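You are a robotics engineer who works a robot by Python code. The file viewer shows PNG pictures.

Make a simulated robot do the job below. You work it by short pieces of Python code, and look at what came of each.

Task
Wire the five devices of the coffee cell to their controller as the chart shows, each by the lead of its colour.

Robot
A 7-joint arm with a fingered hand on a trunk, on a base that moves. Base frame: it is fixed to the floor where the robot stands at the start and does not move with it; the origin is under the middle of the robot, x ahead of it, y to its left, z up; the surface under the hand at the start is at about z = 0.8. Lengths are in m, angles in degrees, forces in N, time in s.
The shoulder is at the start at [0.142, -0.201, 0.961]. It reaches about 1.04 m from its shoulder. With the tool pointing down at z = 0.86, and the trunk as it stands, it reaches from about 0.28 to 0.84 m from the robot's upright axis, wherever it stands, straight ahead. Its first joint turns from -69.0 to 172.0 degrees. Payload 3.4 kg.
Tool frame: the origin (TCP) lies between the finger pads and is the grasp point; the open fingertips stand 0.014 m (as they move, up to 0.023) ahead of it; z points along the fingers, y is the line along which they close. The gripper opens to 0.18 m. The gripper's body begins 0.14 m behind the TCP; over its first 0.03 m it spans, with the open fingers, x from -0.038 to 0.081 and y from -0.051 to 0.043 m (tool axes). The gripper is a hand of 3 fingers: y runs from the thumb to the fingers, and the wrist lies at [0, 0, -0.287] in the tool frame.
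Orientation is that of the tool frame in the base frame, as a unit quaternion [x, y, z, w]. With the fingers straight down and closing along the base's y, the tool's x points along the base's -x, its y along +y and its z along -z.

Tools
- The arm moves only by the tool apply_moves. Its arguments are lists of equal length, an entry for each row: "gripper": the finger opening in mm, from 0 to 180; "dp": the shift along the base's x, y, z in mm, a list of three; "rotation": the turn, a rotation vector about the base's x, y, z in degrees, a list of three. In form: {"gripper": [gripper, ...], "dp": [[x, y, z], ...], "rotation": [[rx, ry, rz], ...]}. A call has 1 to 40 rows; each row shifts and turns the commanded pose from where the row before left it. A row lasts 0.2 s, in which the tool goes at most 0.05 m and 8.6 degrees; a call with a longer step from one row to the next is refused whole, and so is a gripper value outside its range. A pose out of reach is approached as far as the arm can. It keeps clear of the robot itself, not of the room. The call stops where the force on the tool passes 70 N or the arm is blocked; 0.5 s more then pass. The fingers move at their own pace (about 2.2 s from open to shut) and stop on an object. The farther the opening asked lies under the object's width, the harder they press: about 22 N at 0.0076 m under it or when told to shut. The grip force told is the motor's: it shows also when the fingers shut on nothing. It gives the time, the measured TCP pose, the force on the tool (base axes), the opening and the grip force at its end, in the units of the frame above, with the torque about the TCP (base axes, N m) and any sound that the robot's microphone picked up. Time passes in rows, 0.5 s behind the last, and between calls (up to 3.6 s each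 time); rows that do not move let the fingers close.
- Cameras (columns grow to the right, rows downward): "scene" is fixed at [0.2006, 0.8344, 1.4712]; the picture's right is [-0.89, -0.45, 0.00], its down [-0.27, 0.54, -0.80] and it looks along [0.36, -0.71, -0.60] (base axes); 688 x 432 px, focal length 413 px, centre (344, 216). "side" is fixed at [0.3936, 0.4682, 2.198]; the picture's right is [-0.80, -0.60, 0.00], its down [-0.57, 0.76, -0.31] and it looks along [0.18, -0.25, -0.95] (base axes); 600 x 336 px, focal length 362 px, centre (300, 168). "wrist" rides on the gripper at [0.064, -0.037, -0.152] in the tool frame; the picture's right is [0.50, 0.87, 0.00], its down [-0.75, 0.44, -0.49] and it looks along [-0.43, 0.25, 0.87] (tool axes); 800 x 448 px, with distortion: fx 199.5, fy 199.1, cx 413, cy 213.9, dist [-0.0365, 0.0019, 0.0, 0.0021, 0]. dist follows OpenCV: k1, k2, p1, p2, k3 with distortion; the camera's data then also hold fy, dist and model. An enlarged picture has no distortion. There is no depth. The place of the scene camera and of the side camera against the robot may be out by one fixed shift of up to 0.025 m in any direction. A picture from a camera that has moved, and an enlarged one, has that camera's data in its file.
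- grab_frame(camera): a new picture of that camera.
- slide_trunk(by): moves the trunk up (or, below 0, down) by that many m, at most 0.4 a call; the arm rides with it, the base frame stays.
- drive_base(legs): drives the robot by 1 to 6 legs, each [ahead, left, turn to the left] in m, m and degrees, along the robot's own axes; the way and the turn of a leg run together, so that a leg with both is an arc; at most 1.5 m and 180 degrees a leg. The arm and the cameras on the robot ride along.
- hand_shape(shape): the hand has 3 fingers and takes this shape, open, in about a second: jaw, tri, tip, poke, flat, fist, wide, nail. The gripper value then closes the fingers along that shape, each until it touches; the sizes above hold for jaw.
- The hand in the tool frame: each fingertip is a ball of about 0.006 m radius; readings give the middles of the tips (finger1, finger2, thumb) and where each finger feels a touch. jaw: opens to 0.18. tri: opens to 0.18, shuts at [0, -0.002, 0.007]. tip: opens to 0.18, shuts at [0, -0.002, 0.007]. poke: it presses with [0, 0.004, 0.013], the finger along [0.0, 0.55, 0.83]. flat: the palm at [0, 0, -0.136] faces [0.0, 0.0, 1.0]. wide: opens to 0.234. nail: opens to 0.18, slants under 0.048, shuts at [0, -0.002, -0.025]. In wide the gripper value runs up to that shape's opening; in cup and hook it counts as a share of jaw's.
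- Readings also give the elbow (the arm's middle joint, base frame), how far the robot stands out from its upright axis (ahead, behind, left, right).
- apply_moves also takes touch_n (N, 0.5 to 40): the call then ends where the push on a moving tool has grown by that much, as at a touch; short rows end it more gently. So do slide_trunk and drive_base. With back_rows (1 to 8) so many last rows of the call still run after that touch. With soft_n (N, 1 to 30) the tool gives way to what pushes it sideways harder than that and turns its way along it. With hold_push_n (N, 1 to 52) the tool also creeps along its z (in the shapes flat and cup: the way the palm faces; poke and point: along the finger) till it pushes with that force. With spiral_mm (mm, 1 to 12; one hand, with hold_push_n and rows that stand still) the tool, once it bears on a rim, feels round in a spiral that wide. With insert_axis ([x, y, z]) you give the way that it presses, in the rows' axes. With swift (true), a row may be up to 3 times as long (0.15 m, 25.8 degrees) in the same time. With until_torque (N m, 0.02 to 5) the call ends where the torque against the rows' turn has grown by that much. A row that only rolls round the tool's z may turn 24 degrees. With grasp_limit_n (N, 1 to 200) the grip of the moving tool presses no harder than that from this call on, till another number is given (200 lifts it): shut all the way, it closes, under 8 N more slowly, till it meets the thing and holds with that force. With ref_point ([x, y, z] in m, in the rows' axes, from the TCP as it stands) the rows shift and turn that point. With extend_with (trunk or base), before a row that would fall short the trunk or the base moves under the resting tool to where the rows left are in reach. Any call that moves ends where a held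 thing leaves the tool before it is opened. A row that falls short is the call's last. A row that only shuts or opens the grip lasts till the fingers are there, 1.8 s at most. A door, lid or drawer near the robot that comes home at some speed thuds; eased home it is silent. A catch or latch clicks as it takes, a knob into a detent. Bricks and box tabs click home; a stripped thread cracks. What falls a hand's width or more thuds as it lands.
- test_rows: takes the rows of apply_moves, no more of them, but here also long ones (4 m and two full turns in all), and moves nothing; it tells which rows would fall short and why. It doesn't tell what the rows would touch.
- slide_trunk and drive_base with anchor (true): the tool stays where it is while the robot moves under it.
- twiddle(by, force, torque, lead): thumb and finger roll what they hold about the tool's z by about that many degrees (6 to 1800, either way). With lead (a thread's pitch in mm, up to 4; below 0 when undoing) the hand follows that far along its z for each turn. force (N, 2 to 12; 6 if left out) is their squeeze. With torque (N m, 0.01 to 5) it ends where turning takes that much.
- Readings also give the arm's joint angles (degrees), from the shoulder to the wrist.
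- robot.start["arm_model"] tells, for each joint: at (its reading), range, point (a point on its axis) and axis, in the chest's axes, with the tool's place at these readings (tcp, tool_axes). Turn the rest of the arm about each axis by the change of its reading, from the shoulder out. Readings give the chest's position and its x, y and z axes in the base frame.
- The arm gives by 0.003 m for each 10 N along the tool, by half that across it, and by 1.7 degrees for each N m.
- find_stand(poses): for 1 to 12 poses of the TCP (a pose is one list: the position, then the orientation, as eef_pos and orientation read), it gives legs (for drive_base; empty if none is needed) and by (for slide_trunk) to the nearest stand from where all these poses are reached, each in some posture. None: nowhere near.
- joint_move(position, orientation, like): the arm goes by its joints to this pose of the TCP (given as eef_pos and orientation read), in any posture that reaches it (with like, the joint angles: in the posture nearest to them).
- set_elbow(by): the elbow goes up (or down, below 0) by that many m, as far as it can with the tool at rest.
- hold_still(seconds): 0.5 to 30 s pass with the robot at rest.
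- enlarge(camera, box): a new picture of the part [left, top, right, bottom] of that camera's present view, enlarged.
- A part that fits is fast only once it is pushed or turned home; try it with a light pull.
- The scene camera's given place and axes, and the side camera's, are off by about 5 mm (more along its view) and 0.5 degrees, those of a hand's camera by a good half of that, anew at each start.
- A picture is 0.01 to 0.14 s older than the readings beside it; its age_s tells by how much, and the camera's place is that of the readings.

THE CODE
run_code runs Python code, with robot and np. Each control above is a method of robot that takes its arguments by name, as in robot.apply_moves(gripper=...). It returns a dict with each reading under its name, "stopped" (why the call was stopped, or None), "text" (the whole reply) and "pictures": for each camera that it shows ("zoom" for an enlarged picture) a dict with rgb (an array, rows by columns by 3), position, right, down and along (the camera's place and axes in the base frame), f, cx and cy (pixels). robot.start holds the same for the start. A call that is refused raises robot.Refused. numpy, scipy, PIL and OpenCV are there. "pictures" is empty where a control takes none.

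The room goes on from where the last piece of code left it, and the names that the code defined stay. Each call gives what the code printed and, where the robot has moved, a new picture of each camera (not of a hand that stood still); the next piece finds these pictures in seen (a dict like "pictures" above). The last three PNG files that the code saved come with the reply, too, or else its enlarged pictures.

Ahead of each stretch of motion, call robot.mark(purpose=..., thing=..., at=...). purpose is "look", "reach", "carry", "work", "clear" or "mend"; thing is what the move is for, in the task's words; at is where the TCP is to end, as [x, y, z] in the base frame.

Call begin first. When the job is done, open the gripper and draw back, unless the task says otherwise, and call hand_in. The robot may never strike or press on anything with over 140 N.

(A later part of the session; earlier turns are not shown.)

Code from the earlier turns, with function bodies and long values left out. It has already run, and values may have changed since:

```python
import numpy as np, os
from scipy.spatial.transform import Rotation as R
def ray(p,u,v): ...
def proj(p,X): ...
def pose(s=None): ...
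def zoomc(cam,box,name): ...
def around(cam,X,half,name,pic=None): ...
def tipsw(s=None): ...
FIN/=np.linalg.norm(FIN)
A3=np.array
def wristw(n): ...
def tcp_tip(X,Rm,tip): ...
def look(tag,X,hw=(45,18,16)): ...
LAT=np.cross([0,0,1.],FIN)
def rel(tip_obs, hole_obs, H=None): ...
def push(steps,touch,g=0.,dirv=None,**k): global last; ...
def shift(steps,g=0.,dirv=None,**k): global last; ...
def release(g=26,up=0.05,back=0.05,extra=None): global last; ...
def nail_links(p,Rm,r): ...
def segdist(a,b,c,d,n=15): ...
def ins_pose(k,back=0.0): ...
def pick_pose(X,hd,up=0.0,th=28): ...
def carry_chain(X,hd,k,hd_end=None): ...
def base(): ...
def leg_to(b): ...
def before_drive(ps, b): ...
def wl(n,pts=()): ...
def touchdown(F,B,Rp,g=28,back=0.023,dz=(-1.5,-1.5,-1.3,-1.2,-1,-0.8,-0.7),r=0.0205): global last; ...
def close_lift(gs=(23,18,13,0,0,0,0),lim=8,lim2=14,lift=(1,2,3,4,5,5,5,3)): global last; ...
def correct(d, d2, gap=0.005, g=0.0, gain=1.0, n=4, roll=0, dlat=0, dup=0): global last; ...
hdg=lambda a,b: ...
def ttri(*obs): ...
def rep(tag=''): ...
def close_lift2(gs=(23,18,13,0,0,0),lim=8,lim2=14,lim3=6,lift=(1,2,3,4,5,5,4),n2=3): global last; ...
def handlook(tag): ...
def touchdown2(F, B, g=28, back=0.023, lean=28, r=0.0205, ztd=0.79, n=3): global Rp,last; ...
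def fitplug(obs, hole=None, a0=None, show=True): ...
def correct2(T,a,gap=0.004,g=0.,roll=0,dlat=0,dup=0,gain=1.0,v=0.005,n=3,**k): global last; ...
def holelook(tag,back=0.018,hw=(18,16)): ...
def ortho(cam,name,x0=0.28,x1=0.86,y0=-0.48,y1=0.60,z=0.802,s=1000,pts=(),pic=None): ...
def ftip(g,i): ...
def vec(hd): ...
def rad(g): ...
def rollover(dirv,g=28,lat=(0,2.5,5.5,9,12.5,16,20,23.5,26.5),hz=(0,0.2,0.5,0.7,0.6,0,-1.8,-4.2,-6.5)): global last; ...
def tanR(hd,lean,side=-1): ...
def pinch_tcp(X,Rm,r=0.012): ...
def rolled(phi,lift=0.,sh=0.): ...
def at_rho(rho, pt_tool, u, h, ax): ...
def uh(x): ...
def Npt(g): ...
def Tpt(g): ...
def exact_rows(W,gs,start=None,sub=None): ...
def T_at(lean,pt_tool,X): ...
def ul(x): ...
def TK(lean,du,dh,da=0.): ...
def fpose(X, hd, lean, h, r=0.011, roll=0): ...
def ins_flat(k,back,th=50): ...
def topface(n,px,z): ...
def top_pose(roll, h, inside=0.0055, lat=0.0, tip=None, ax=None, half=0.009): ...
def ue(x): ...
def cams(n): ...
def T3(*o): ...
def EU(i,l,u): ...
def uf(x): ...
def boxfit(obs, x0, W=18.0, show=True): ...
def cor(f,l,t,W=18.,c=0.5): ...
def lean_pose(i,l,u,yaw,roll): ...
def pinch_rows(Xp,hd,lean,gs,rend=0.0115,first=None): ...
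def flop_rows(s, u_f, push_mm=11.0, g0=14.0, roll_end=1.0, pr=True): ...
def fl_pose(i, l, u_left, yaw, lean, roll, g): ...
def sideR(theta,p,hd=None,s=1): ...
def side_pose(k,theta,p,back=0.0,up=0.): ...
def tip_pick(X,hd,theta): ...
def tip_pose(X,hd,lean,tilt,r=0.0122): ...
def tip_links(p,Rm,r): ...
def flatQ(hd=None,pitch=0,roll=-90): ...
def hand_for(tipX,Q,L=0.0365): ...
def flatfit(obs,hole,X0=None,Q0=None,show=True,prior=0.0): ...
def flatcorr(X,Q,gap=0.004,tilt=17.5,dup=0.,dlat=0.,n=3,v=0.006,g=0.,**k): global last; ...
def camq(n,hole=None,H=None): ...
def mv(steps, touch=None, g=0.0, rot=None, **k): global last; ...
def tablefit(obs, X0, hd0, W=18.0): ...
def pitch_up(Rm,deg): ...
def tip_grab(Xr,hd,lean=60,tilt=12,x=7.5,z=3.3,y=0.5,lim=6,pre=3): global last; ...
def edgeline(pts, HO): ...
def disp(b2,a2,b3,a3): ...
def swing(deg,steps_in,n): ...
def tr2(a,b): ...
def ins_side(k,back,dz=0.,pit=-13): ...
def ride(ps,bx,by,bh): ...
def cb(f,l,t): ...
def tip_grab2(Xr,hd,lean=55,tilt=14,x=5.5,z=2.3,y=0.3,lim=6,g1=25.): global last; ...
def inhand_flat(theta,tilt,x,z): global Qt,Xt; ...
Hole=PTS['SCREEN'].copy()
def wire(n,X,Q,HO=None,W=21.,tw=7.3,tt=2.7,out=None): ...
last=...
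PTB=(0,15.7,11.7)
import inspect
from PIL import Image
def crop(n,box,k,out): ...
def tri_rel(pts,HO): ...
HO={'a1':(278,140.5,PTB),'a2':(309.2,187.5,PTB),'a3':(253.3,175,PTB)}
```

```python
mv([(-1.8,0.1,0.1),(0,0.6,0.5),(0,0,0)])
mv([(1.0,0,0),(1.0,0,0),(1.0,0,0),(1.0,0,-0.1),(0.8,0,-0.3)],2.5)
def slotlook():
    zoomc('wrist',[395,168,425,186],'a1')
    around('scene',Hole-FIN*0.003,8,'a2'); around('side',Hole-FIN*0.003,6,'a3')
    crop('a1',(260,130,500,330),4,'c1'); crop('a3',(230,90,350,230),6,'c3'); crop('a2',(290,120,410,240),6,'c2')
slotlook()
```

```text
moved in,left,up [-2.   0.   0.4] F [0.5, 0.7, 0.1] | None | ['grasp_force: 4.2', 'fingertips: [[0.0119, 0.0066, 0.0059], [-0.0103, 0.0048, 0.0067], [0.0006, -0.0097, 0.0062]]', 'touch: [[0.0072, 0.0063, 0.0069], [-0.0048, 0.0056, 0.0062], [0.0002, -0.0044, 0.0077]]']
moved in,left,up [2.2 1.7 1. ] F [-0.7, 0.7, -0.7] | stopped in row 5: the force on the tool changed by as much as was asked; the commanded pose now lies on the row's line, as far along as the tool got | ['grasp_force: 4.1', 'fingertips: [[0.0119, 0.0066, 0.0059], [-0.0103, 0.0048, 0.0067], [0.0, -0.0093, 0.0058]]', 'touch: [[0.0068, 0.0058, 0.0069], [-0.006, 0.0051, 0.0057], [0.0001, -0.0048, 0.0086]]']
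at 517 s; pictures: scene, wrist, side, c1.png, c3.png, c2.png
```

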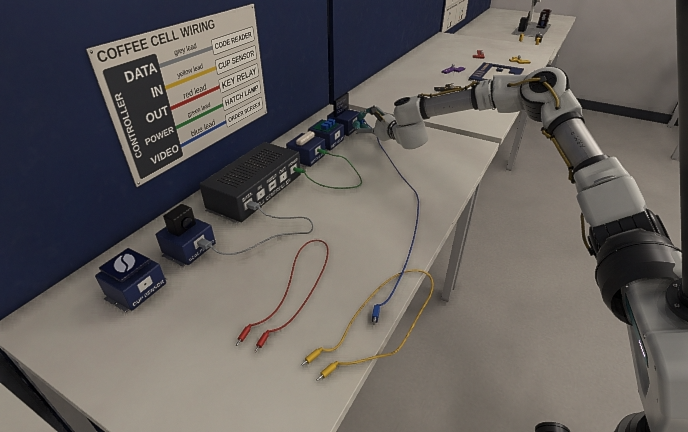

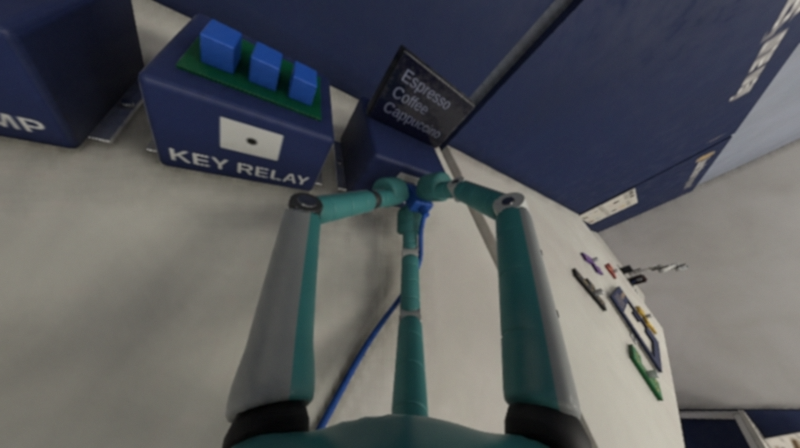

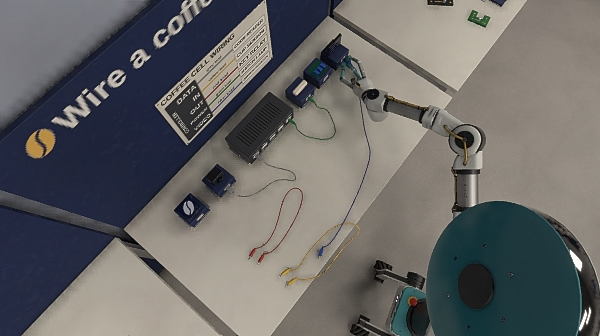

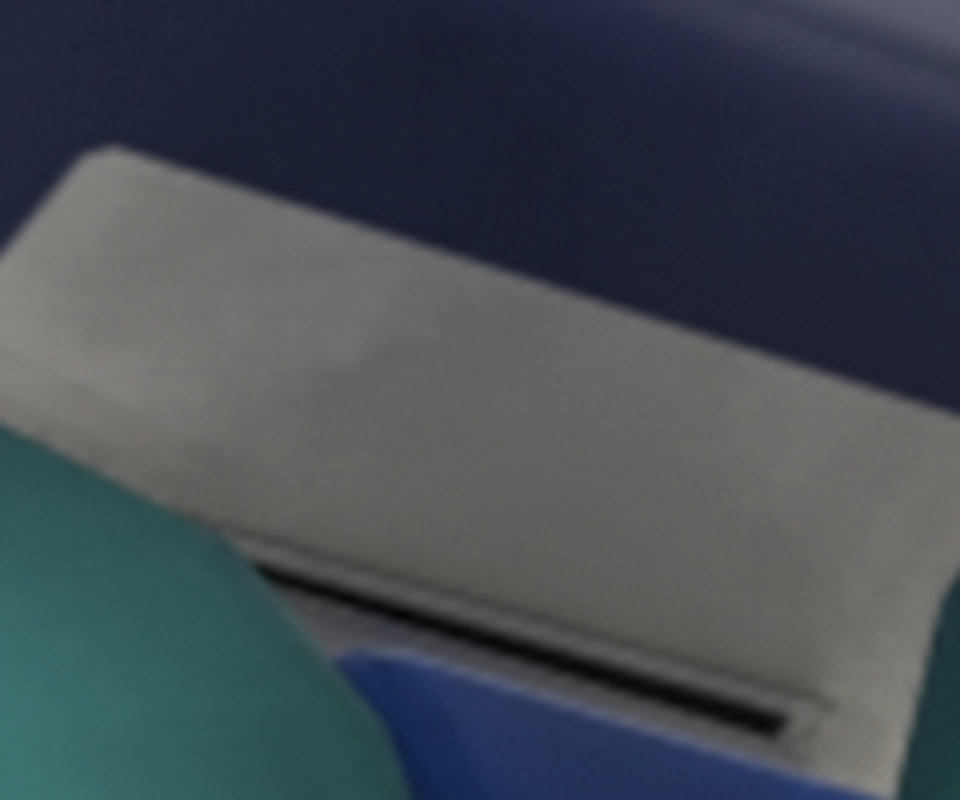

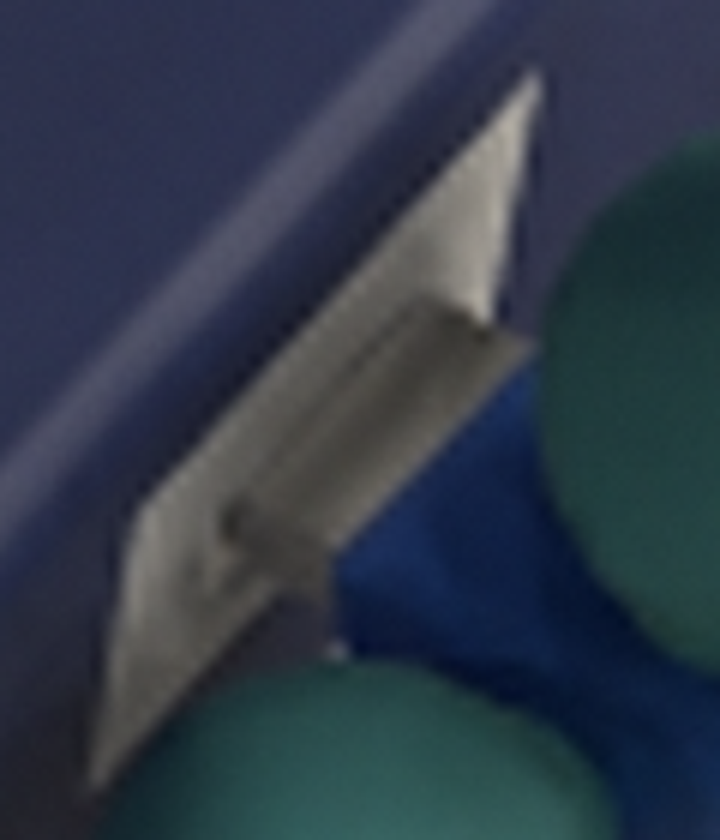

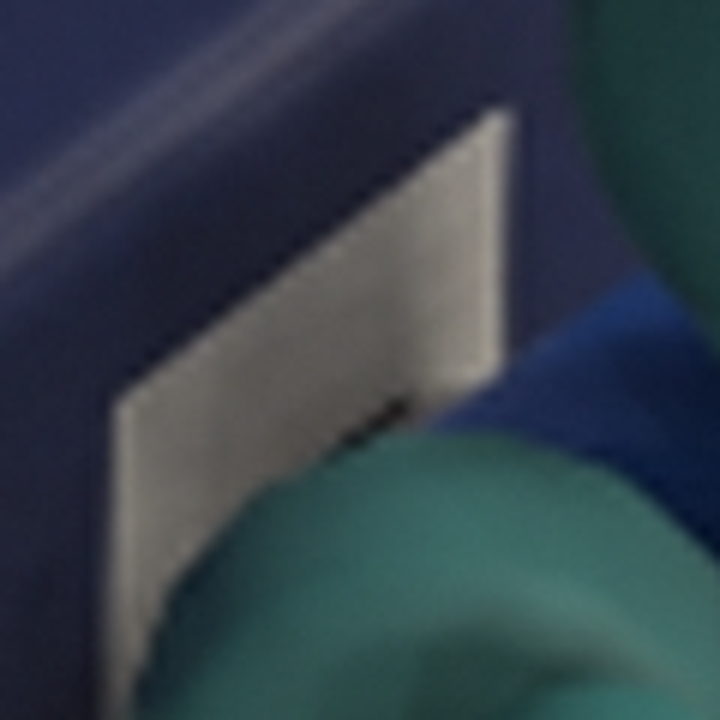

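```python
mv([(-2.2,0.0,0.0),(0,0.9,-0.2),(0,0,0)])
slotlook()
```

```text
moved in,left,up [-1.5  0.1  1.8] F [-0.6, 0.2, -0.3] | None | ['grasp_force: 4.2', 'fingertips: [[0.0119, 0.0066, 0.0059], [-0.0108, 0.0042, 0.0074], [0.0, -0.0093, 0.0058]]', 'touch: [[0.0075, 0.0054, 0.0066], [-0.0055, 0.004, 0.006], [0.0, -0.0052, 0.0073]]']
at 520 s; pictures: scene, wrist, side, c1.png, c3.png, c2.png
```

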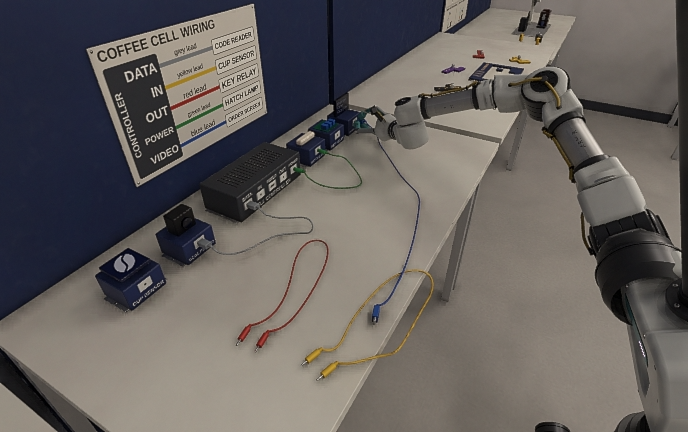

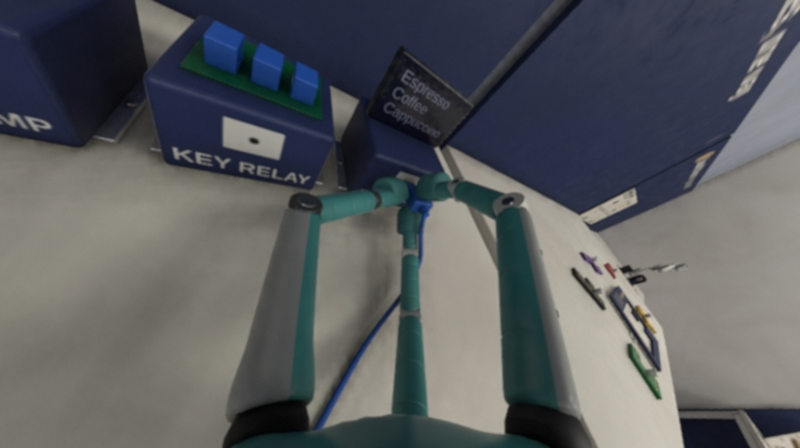

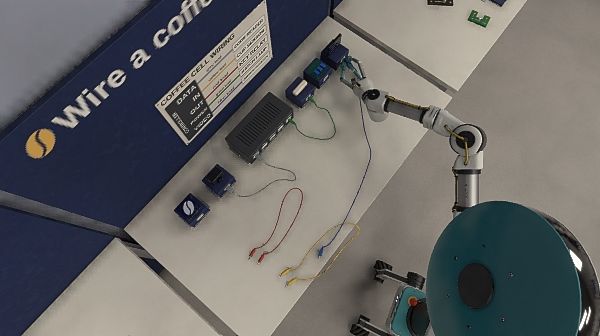

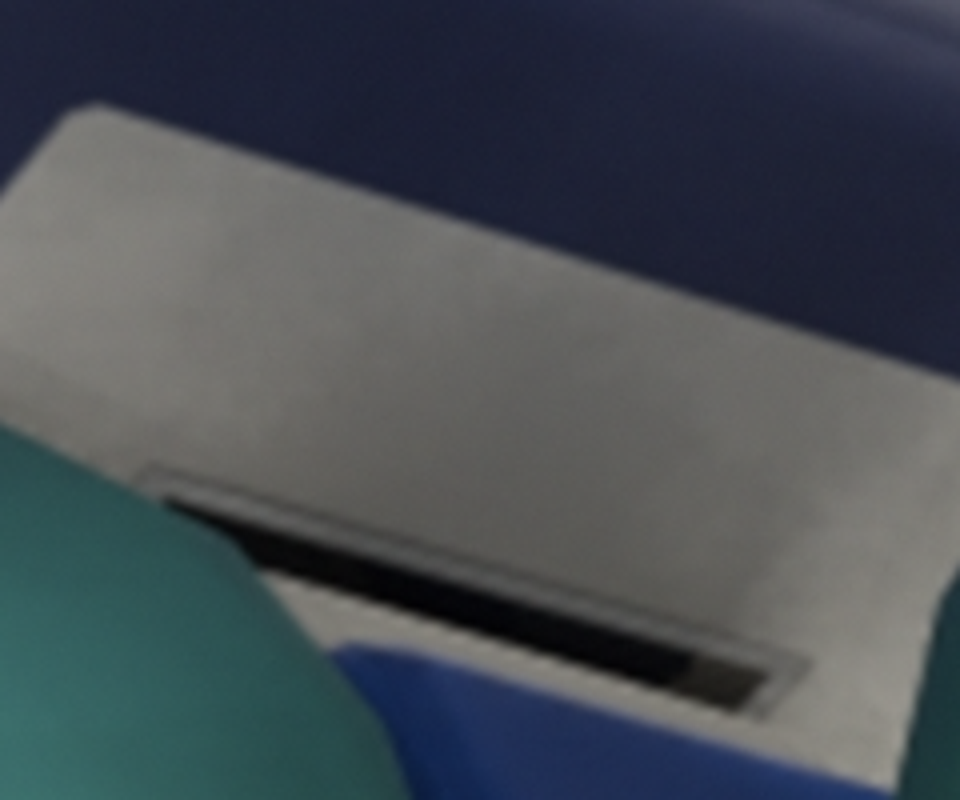

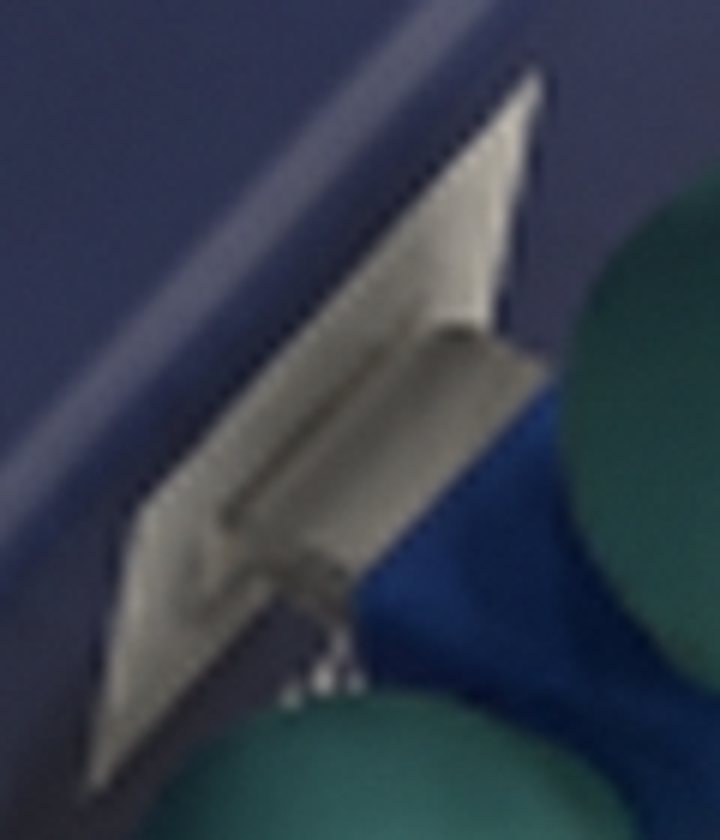

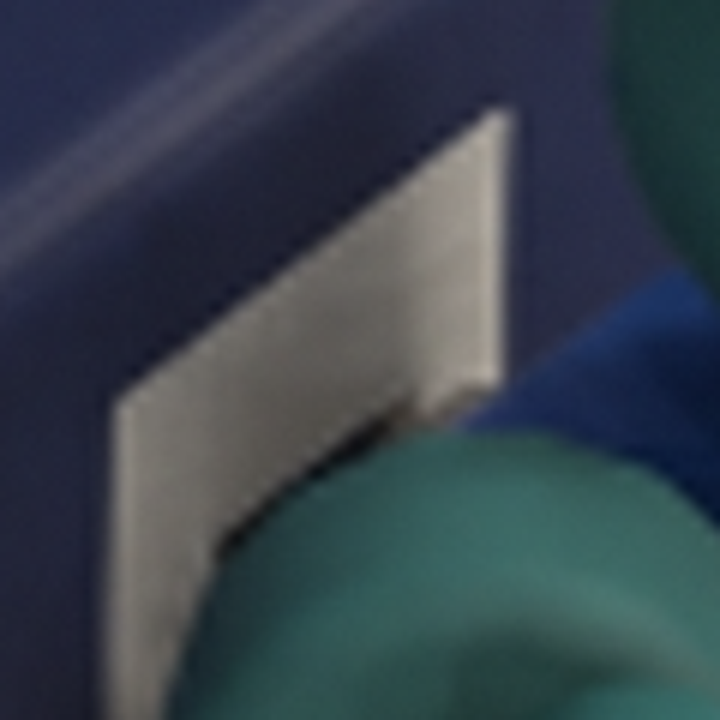

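```python
def C1(u,v): return ('a1',260+u/4,130+v/4)
def C2(u,v): return ('a2',290+u/6,120+v/6)
def C3(u,v): return ('a3',230+u/6,90+v/6)
HO={'a1':C1(90,100)[1:]+(PTB,),'a2':(309.2,187.5,PTB),'a3':(253.3,175,PTB)}
print('slot TR'); tri_rel([C1(768,682),C2(415,397),C3(415,308)],HO)
print('tongue TR'); tri_rel([C1(775,722),C2(465,385),C3(455,322)],HO)
print('slot'); edgeline([C1(460,585),C2(315,468),C3(320,410)],HO)
print('tongue'); edgeline([C1(500,640),C3(350,438)],HO)
for n in ('a1','a2','a3'):
    c=camq(n,HO); k=4 if n=='a1' else 6
    u0=A3(proj(c,Hole+A3([0,0,0.003])))
    print(n,[((A3(proj(c,Hole+A3([0,0,0.003])+d*0.001))-u0)*k).round(1) for d in (FIN,LAT,A3([0,0,1.]))])
print(last['eef_pos'])
```

```text
slot TR
in,left,up [-0.8 -6.3  3.5] res [0.56, 0.06, 0.54]
tongue TR
in,left,up [-2.9 -5.7  4.5] res [0.2, 0.22, 0.2]
slot
edge in,up [-0.4  3.3] res [ 0.08 -0.09  0.01] dirs [[0.65, 0.76], [0.7, 0.72], [0.95, 0.31]]
tongue
edge in,up [-2.6  4. ] res [0. 0.] dirs [[0.66, 0.76], [0.95, 0.31]]
a1 [array([-12.1, -37.4]), array([-38.8, -11.4]), array([ 28.4, -31.4])]
a2 [array([-23.8,  -5.8]), array([-13.,  10.]), array([  0.5, -25.3])]
a3 [array([-17.5, -11.9]), array([-13.3,  14.7]), array([  2.5, -13. ])]
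[0.7463, -0.3749, 0.8493]
at 520 s; pictures: none, as the robot has not moved
```

```python
mv([(0.8,0,-0.5),(1.0,0,-0.3),(1.0,0,0),(1.0,0,-0.1),(0.8,0,-0.2),(0.7,0,-0.3)],2.5)
slotlook()
```

```text
moved in,left,up [ 2.9  0.6 -1.3] F [-1.0, 0.3, -0.4] | stopped in row 6: the force on the tool changed by as much as was asked; the commanded pose now lies on the row's line, as far along as the tool got | ['grasp_force: 4.4', 'fingertips: [[0.0119, 0.0066, 0.0059], [-0.0108, 0.0042, 0.0074], [0.0, -0.0093, 0.0058]]', 'touch: [[0.0077, 0.0052, 0.0073], [-0.0048, 0.0043, 0.0061], [0.0006, -0.0047, 0.0075]]']
at 526 s; pictures: scene, wrist, side, c1.png, c3.png, c2.png
```

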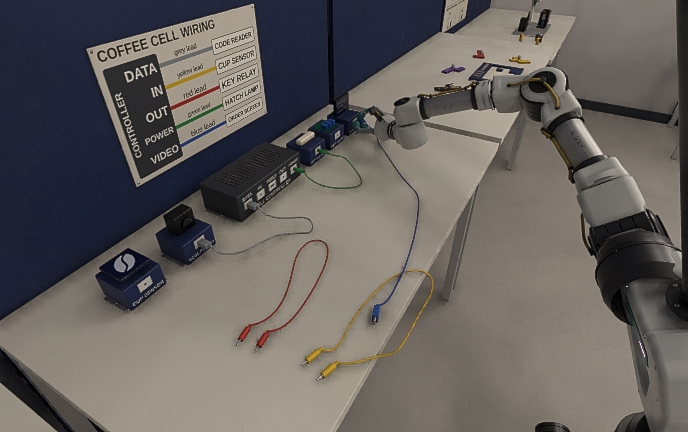

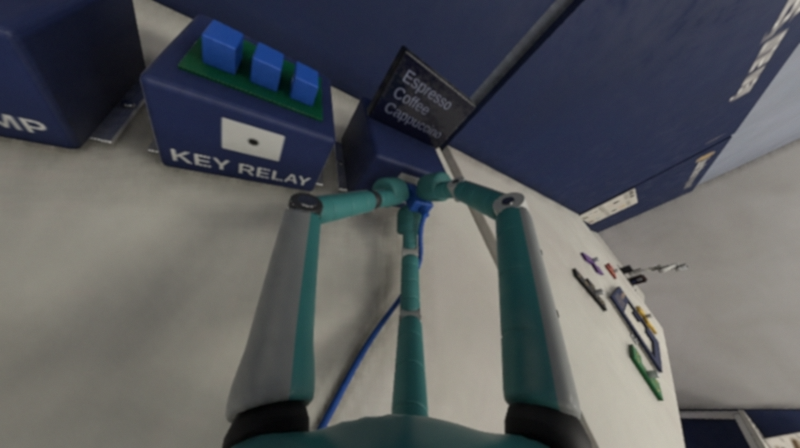

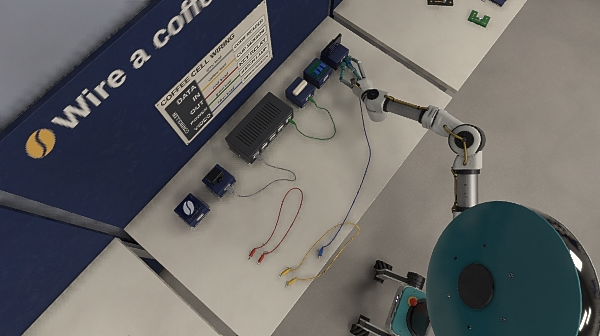

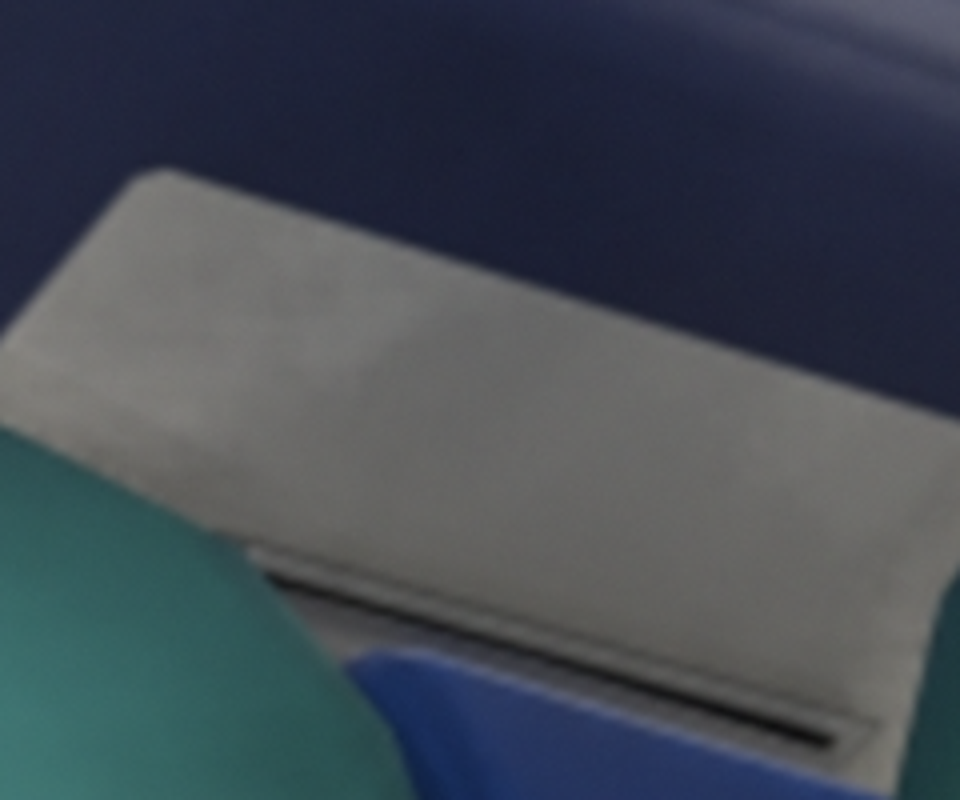

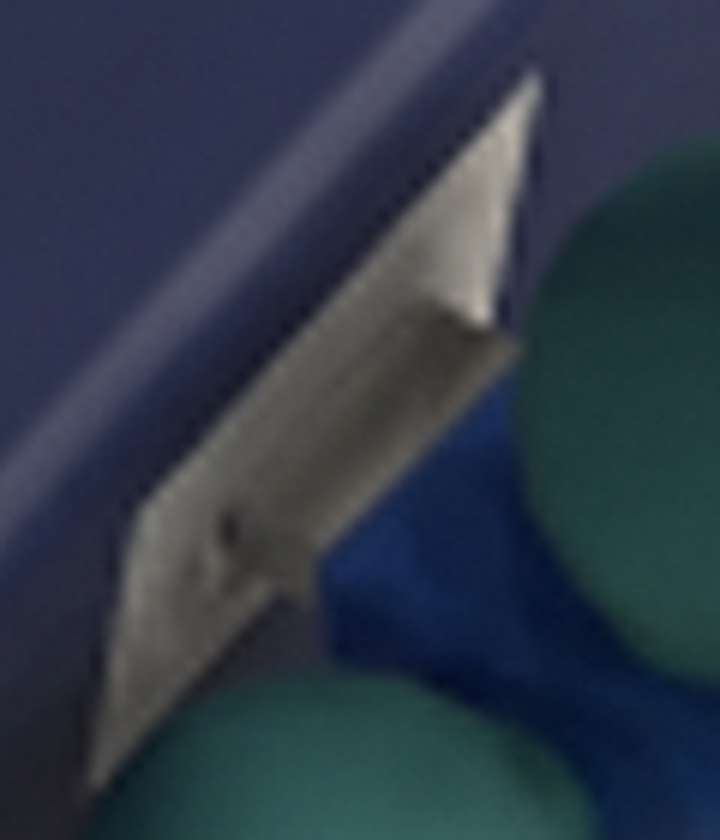

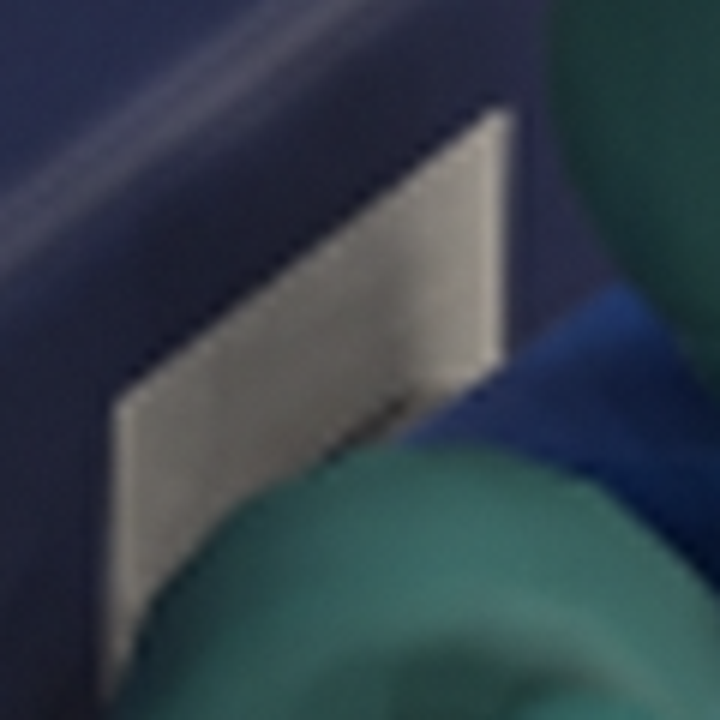

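```python
mv([(0.4,0,-0.8),(0.8,0,-0.7),(0.9,0,-0.7),(0.7,0,-1.1),(0.5,0,-1.3),(0.5,0,-1.3),(0.5,0,-0.8),(0,0,0),(0,0,0)],6,grasp_limit_n=6)
zoomc('wrist',[375,160,459,225],'a1')
around('scene',Hole-FIN*0.003,8,'a2'); around('side',Hole-FIN*0.003,6,'a3')
```

```text
moved in,left,up [ 1.9  0.8 -5.4] F [-5.3, 2.7, 2.5] | None | ['mean force: [-5.55, 3.21, 2.18]', 'grasp_force: 6.1', 'fingertips: [[0.0119, 0.0041, 0.0056], [-0.0108, 0.0042, 0.0074], [0.0005, -0.0082, 0.0061]]', 'touch: [[0.0075, 0.0054, 0.0065], [-0.0058, 0.0038, 0.0066], [0.001, -0.0038, 0.0071]]']
at 528 s; pictures: scene, wrist, side, a1.png, a2.png, a3.png
```

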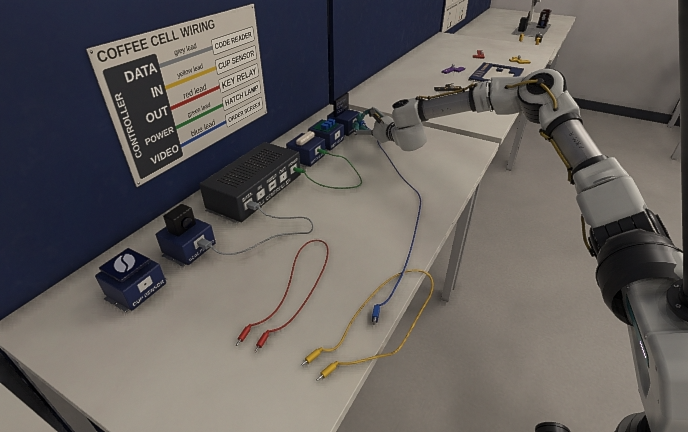

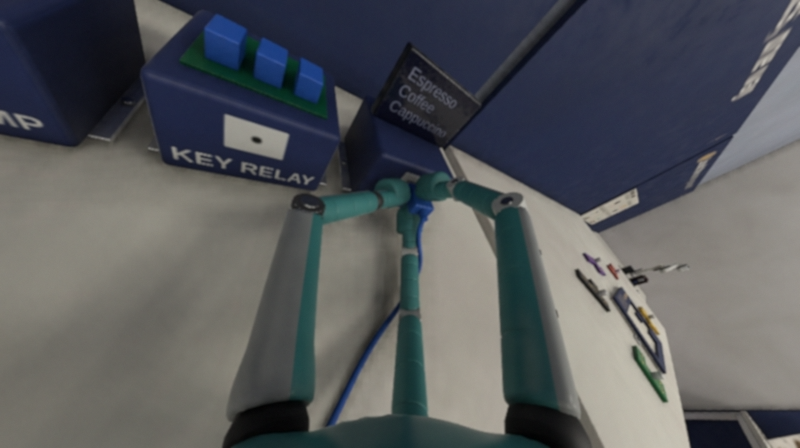

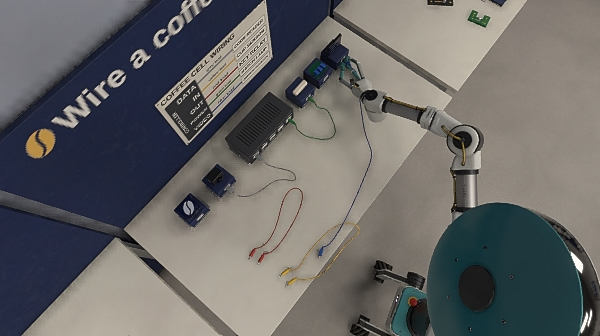

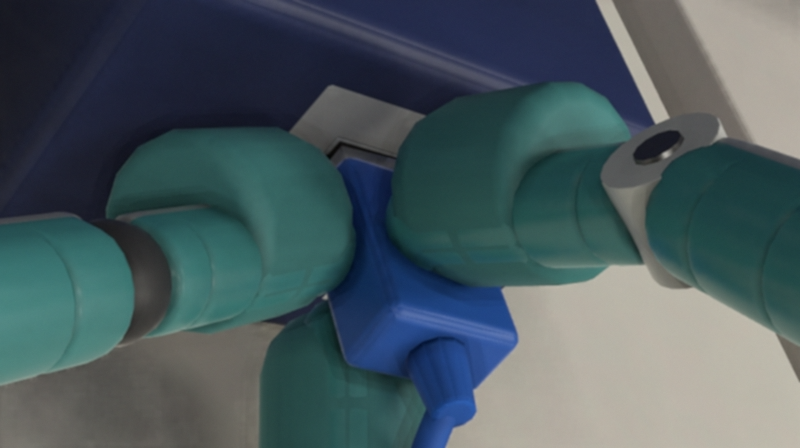

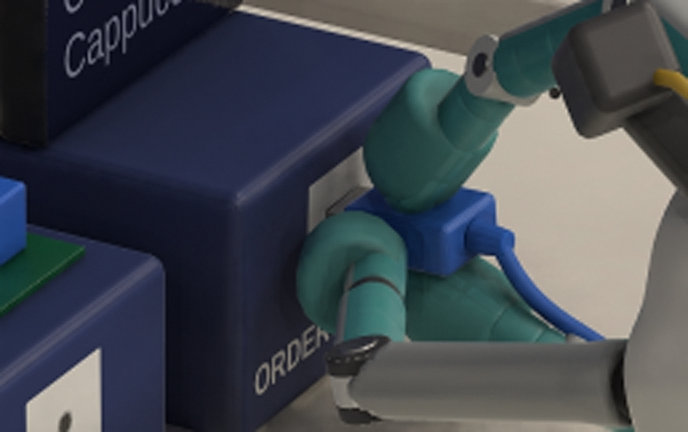

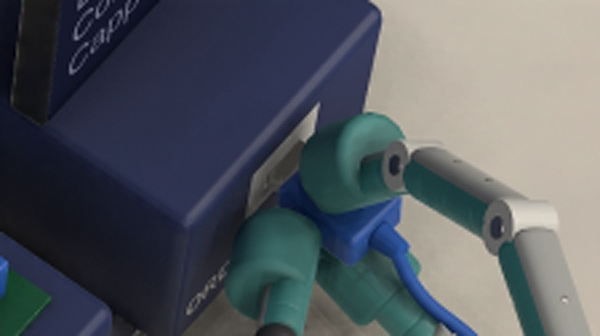

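```python
slotlook()
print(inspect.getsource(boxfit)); print(cb)
```

```text
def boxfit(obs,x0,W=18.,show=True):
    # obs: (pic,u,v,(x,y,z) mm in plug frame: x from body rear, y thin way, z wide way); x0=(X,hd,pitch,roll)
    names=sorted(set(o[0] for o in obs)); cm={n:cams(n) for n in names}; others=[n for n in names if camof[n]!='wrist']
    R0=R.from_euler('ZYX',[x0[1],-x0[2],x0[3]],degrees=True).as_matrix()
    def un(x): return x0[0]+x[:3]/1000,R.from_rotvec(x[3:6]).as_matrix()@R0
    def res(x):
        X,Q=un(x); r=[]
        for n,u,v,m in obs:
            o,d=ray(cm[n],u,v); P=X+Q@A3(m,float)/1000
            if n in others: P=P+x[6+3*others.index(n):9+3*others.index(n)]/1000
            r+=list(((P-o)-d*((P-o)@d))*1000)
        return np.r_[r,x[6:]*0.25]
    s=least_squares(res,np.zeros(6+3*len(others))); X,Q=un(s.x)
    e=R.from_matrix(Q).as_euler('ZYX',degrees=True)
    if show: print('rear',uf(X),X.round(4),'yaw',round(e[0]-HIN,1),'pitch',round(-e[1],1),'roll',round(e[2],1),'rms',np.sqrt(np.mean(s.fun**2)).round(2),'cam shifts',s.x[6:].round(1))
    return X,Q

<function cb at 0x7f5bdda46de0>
at 528 s; pictures: c1.png, c3.png, c2.png
```

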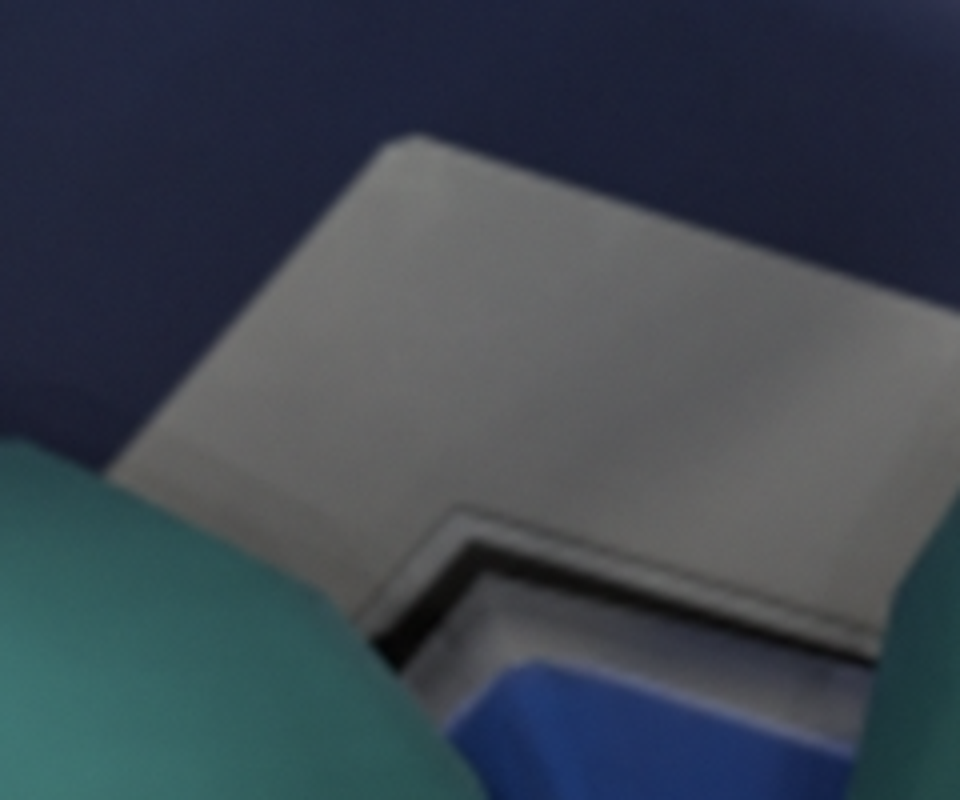

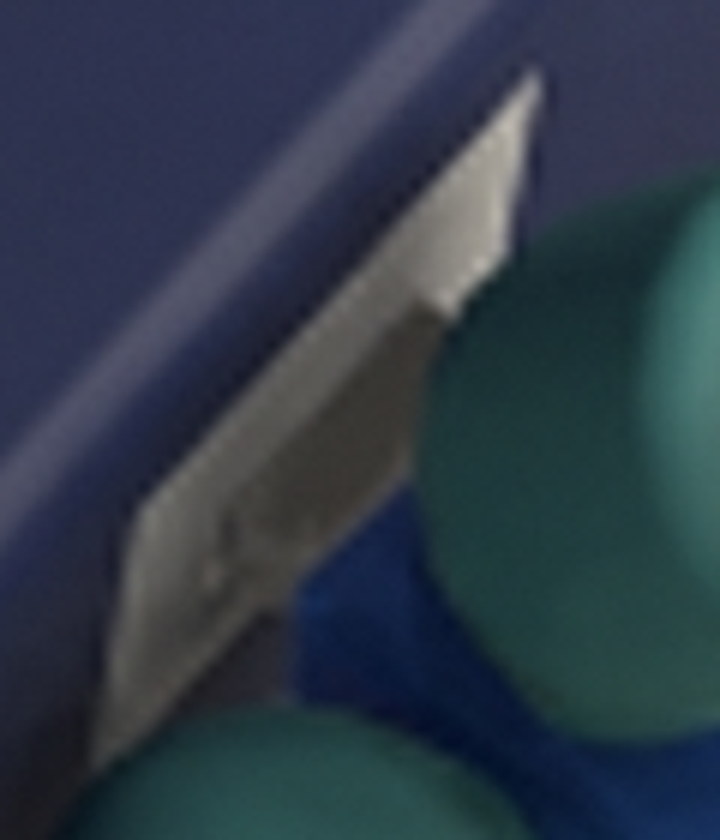

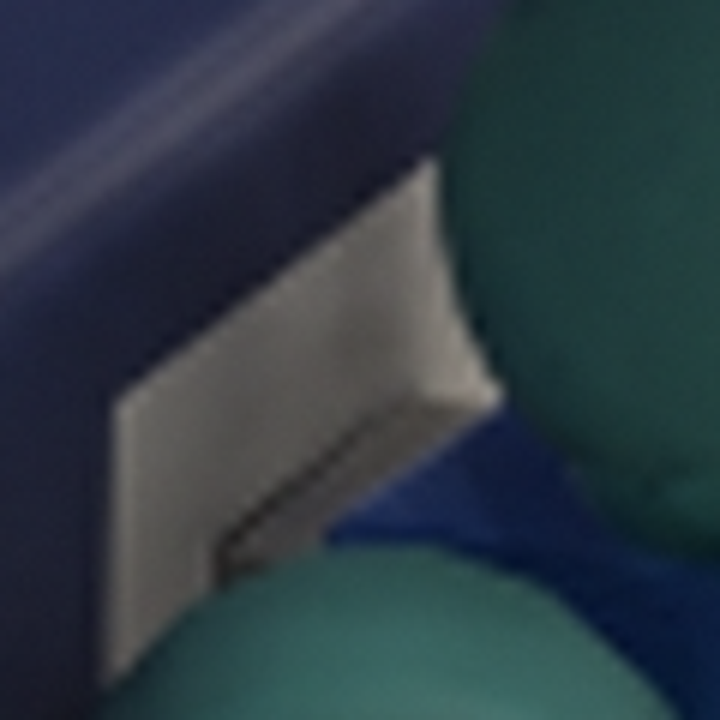

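```python
zoomc('wrist',[375,160,459,225],'b1')
around('scene',Hole-FIN*0.012,8,'b2'); around('side',Hole-FIN*0.012,6,'b3')
crop('b1',(280,70,560,440),3,'c1'); crop('b2',(270,120,500,290),4,'c2'); crop('b3',(220,80,420,280),4,'c3')
```

```text
at 528 s; pictures: c1.png, c2.png, c3.png
```

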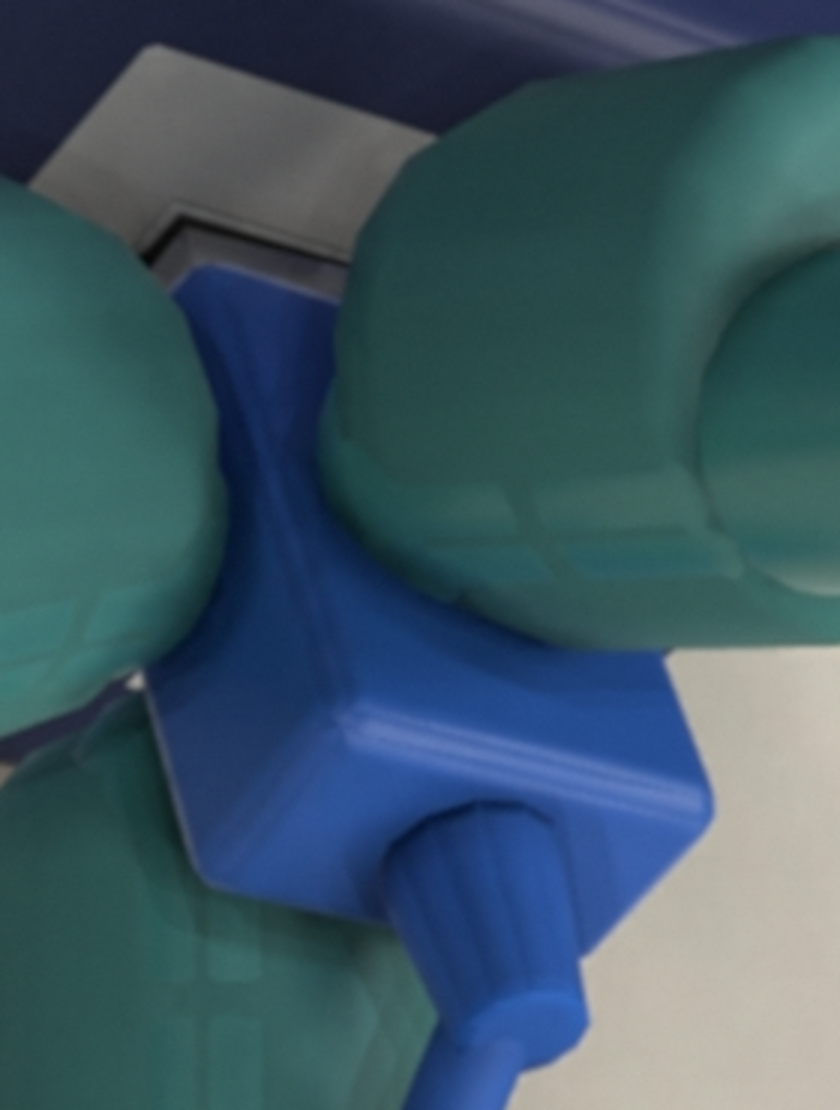

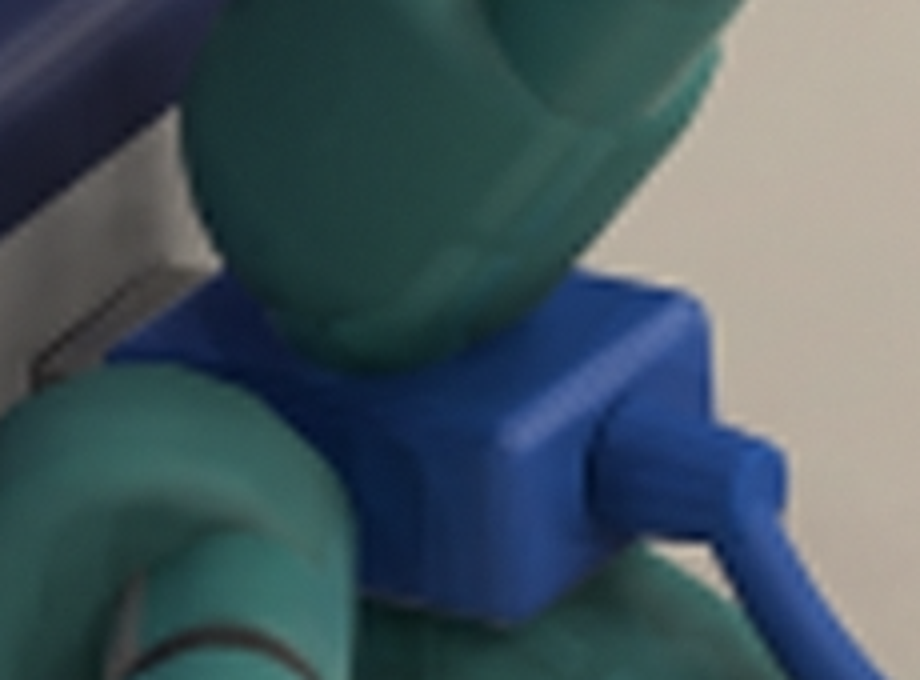

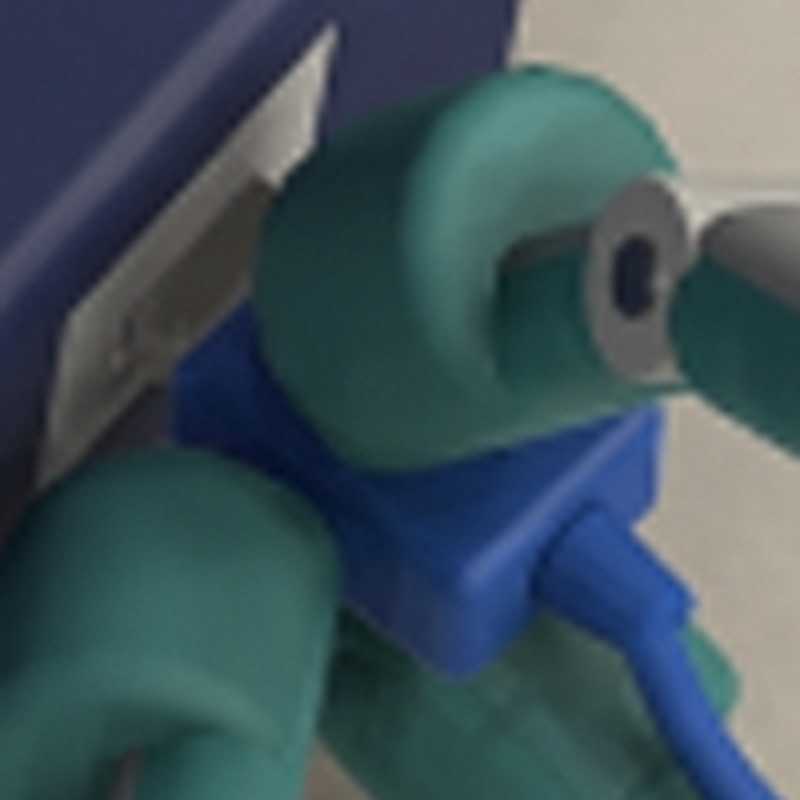

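```python
B1=lambda u,v:('b1',280+u/3,70+v/3); B2=lambda u,v:('b2',270+u/4,120+v/4); B3=lambda u,v:('b3',220+u/4,80+v/4)
print(cb(0,1,1),cb(0,-1,1),cb(1,1,1),cb(0,1,-1))
print(proj(camq('b2'),Hole+LAT*0.0157+A3([0,0,0.0117])), proj(camq('a2'),Hole+LAT*0.0157+A3([0,0,0.0117])))
```

```text
(0.5, 4.6, 10.0) (0.5, -4.6, 10.0) (26.5, 4.6, 10.0) (0.5, 4.6, -10.0)
[258.0112 184.3812] [306.0112 184.3812]
at 528 s; pictures: none, as the robot has not moved
```

```python
HO={'b1':B1(152,43)[1:]+(PTB,),'b2':(261.2,187.5,PTB),'b3':B3(68,315)[1:]+(PTB,)}
RTL,RTR,RBL,FTL=cb(0,-1,1),cb(0,-1,-1),cb(0,1,1),cb(1,-1,1)
obs=[B1(345,720)+(RTL,),B1(708,808)+(RTR,),B1(207,878)+(RBL,),B1(205,270)+(FTL,),
     B2(512,442)+(RTL,),B2(697,300)+(RTR,),B2(510,622)+(RBL,),
     B3(462,590)+(RTL,),B3(657,408)+(RTR,),B3(455,676)+(RBL,),B3(177,372)+(FTL,)]
X,Q,T=flatfit(obs,HO)
for t in tipsw(): print((Q.T@(t-X)*1000).round(1))
p,Rm=pose()
for t in last['touch']: print('touch',(Q.T@(p+Rm@A3(t)-X)*1000).round(1))
```

```text
tip in,left,up [2.  0.3 1.4] yaw -5.0 pitch -3.2 roll -92.6 rms 0.35 | moved in hand [ 0.1 -0.8 -1.2] [ -5.2 -10.5  -7.4]
res [0.6 0.2 1.2 0.4 0.7 0.8 0.7 0.4 0.6 0.4 0.3]
[  9.5 -11.4   5.2]
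[ 5.6 11.   5.2]
[12.   0.5 16.7]
touch [ 8.7 -7.   3.8]
touch [6.2 6.  5.7]
touch [11.3 -0.  12.2]
at 528 s; pictures: none, as the robot has not moved
```

```python
p,Rm=pose(); ref=[float(v) for v in (T-p)]
rv=R.from_matrix(R.from_rotvec([0,0,np.radians(6)]).as_matrix()@R.from_rotvec(FIN*np.radians(2.)).as_matrix()).as_rotvec(degrees=True)
steps=[(-1.2,0.3,0.1),(-0.8,0.3,0.2),(-0.3,0.3,0.1),(0,0.3,0.1),(0,0.2,0),(0,0,0)]
rot=[[0,0,0],list(rv*0.2),list(rv*0.3),list(rv*0.3),list(rv*0.2),[0,0,0]]
mv(steps,rot=rot,ref_point=ref,grasp_limit_n=6)
mv([(1,0,0),(1,0,-0.1),(1,0,-0.2),(1,0,-0.2),(1,0,-0.2),(1,0,0)],3.5,grasp_limit_n=6)
def pluglook():
    zoomc('wrist',[375,160,459,225],'b1')
    around('scene',Hole-FIN*0.012,8,'b2'); around('side',Hole-FIN*0.012,6,'b3')
    crop('b1',(280,70,560,440),3,'c1'); crop('b2',(240,120,470,290),4,'c2'); crop('b3',(220,80,420,280),4,'c3')
B2=lambda u,v:('b2',240+u/4,120+v/4)
pluglook()
```

```text
moved in,left,up [-1.4 -3.6 -0.4] F [-1.8, 1.1, 1.3] | None | ['grasp_force: 6.1', 'fingertips: [[0.0113, 0.0048, 0.0061], [-0.0108, 0.0027, 0.0067], [0.0005, -0.0082, 0.0061]]', 'touch: [[0.0071, 0.0047, 0.0066], [-0.0063, 0.0041, 0.0064], [0.0, -0.0045, 0.0077]]']
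moved in,left,up [-0.1  0.5  1. ] F [-2.4, 0.9, 1.4] | stopped in row 5: the force on the tool changed by as much as was asked; the commanded pose now lies on the row's line, as far along as the tool got | ['grasp_force: 6.9', 'fingertips: [[0.0113, 0.0048, 0.0061], [-0.0108, 0.0027, 0.0067], [0.0005, -0.0082, 0.0061]]', 'touch: [[0.0069, 0.0042, 0.0067], [-0.0054, 0.0036, 0.0061], [0.0003, -0.0038, 0.0071]]']
at 531 s; pictures: scene, wrist, side, c1.png, c2.png, c3.png
```

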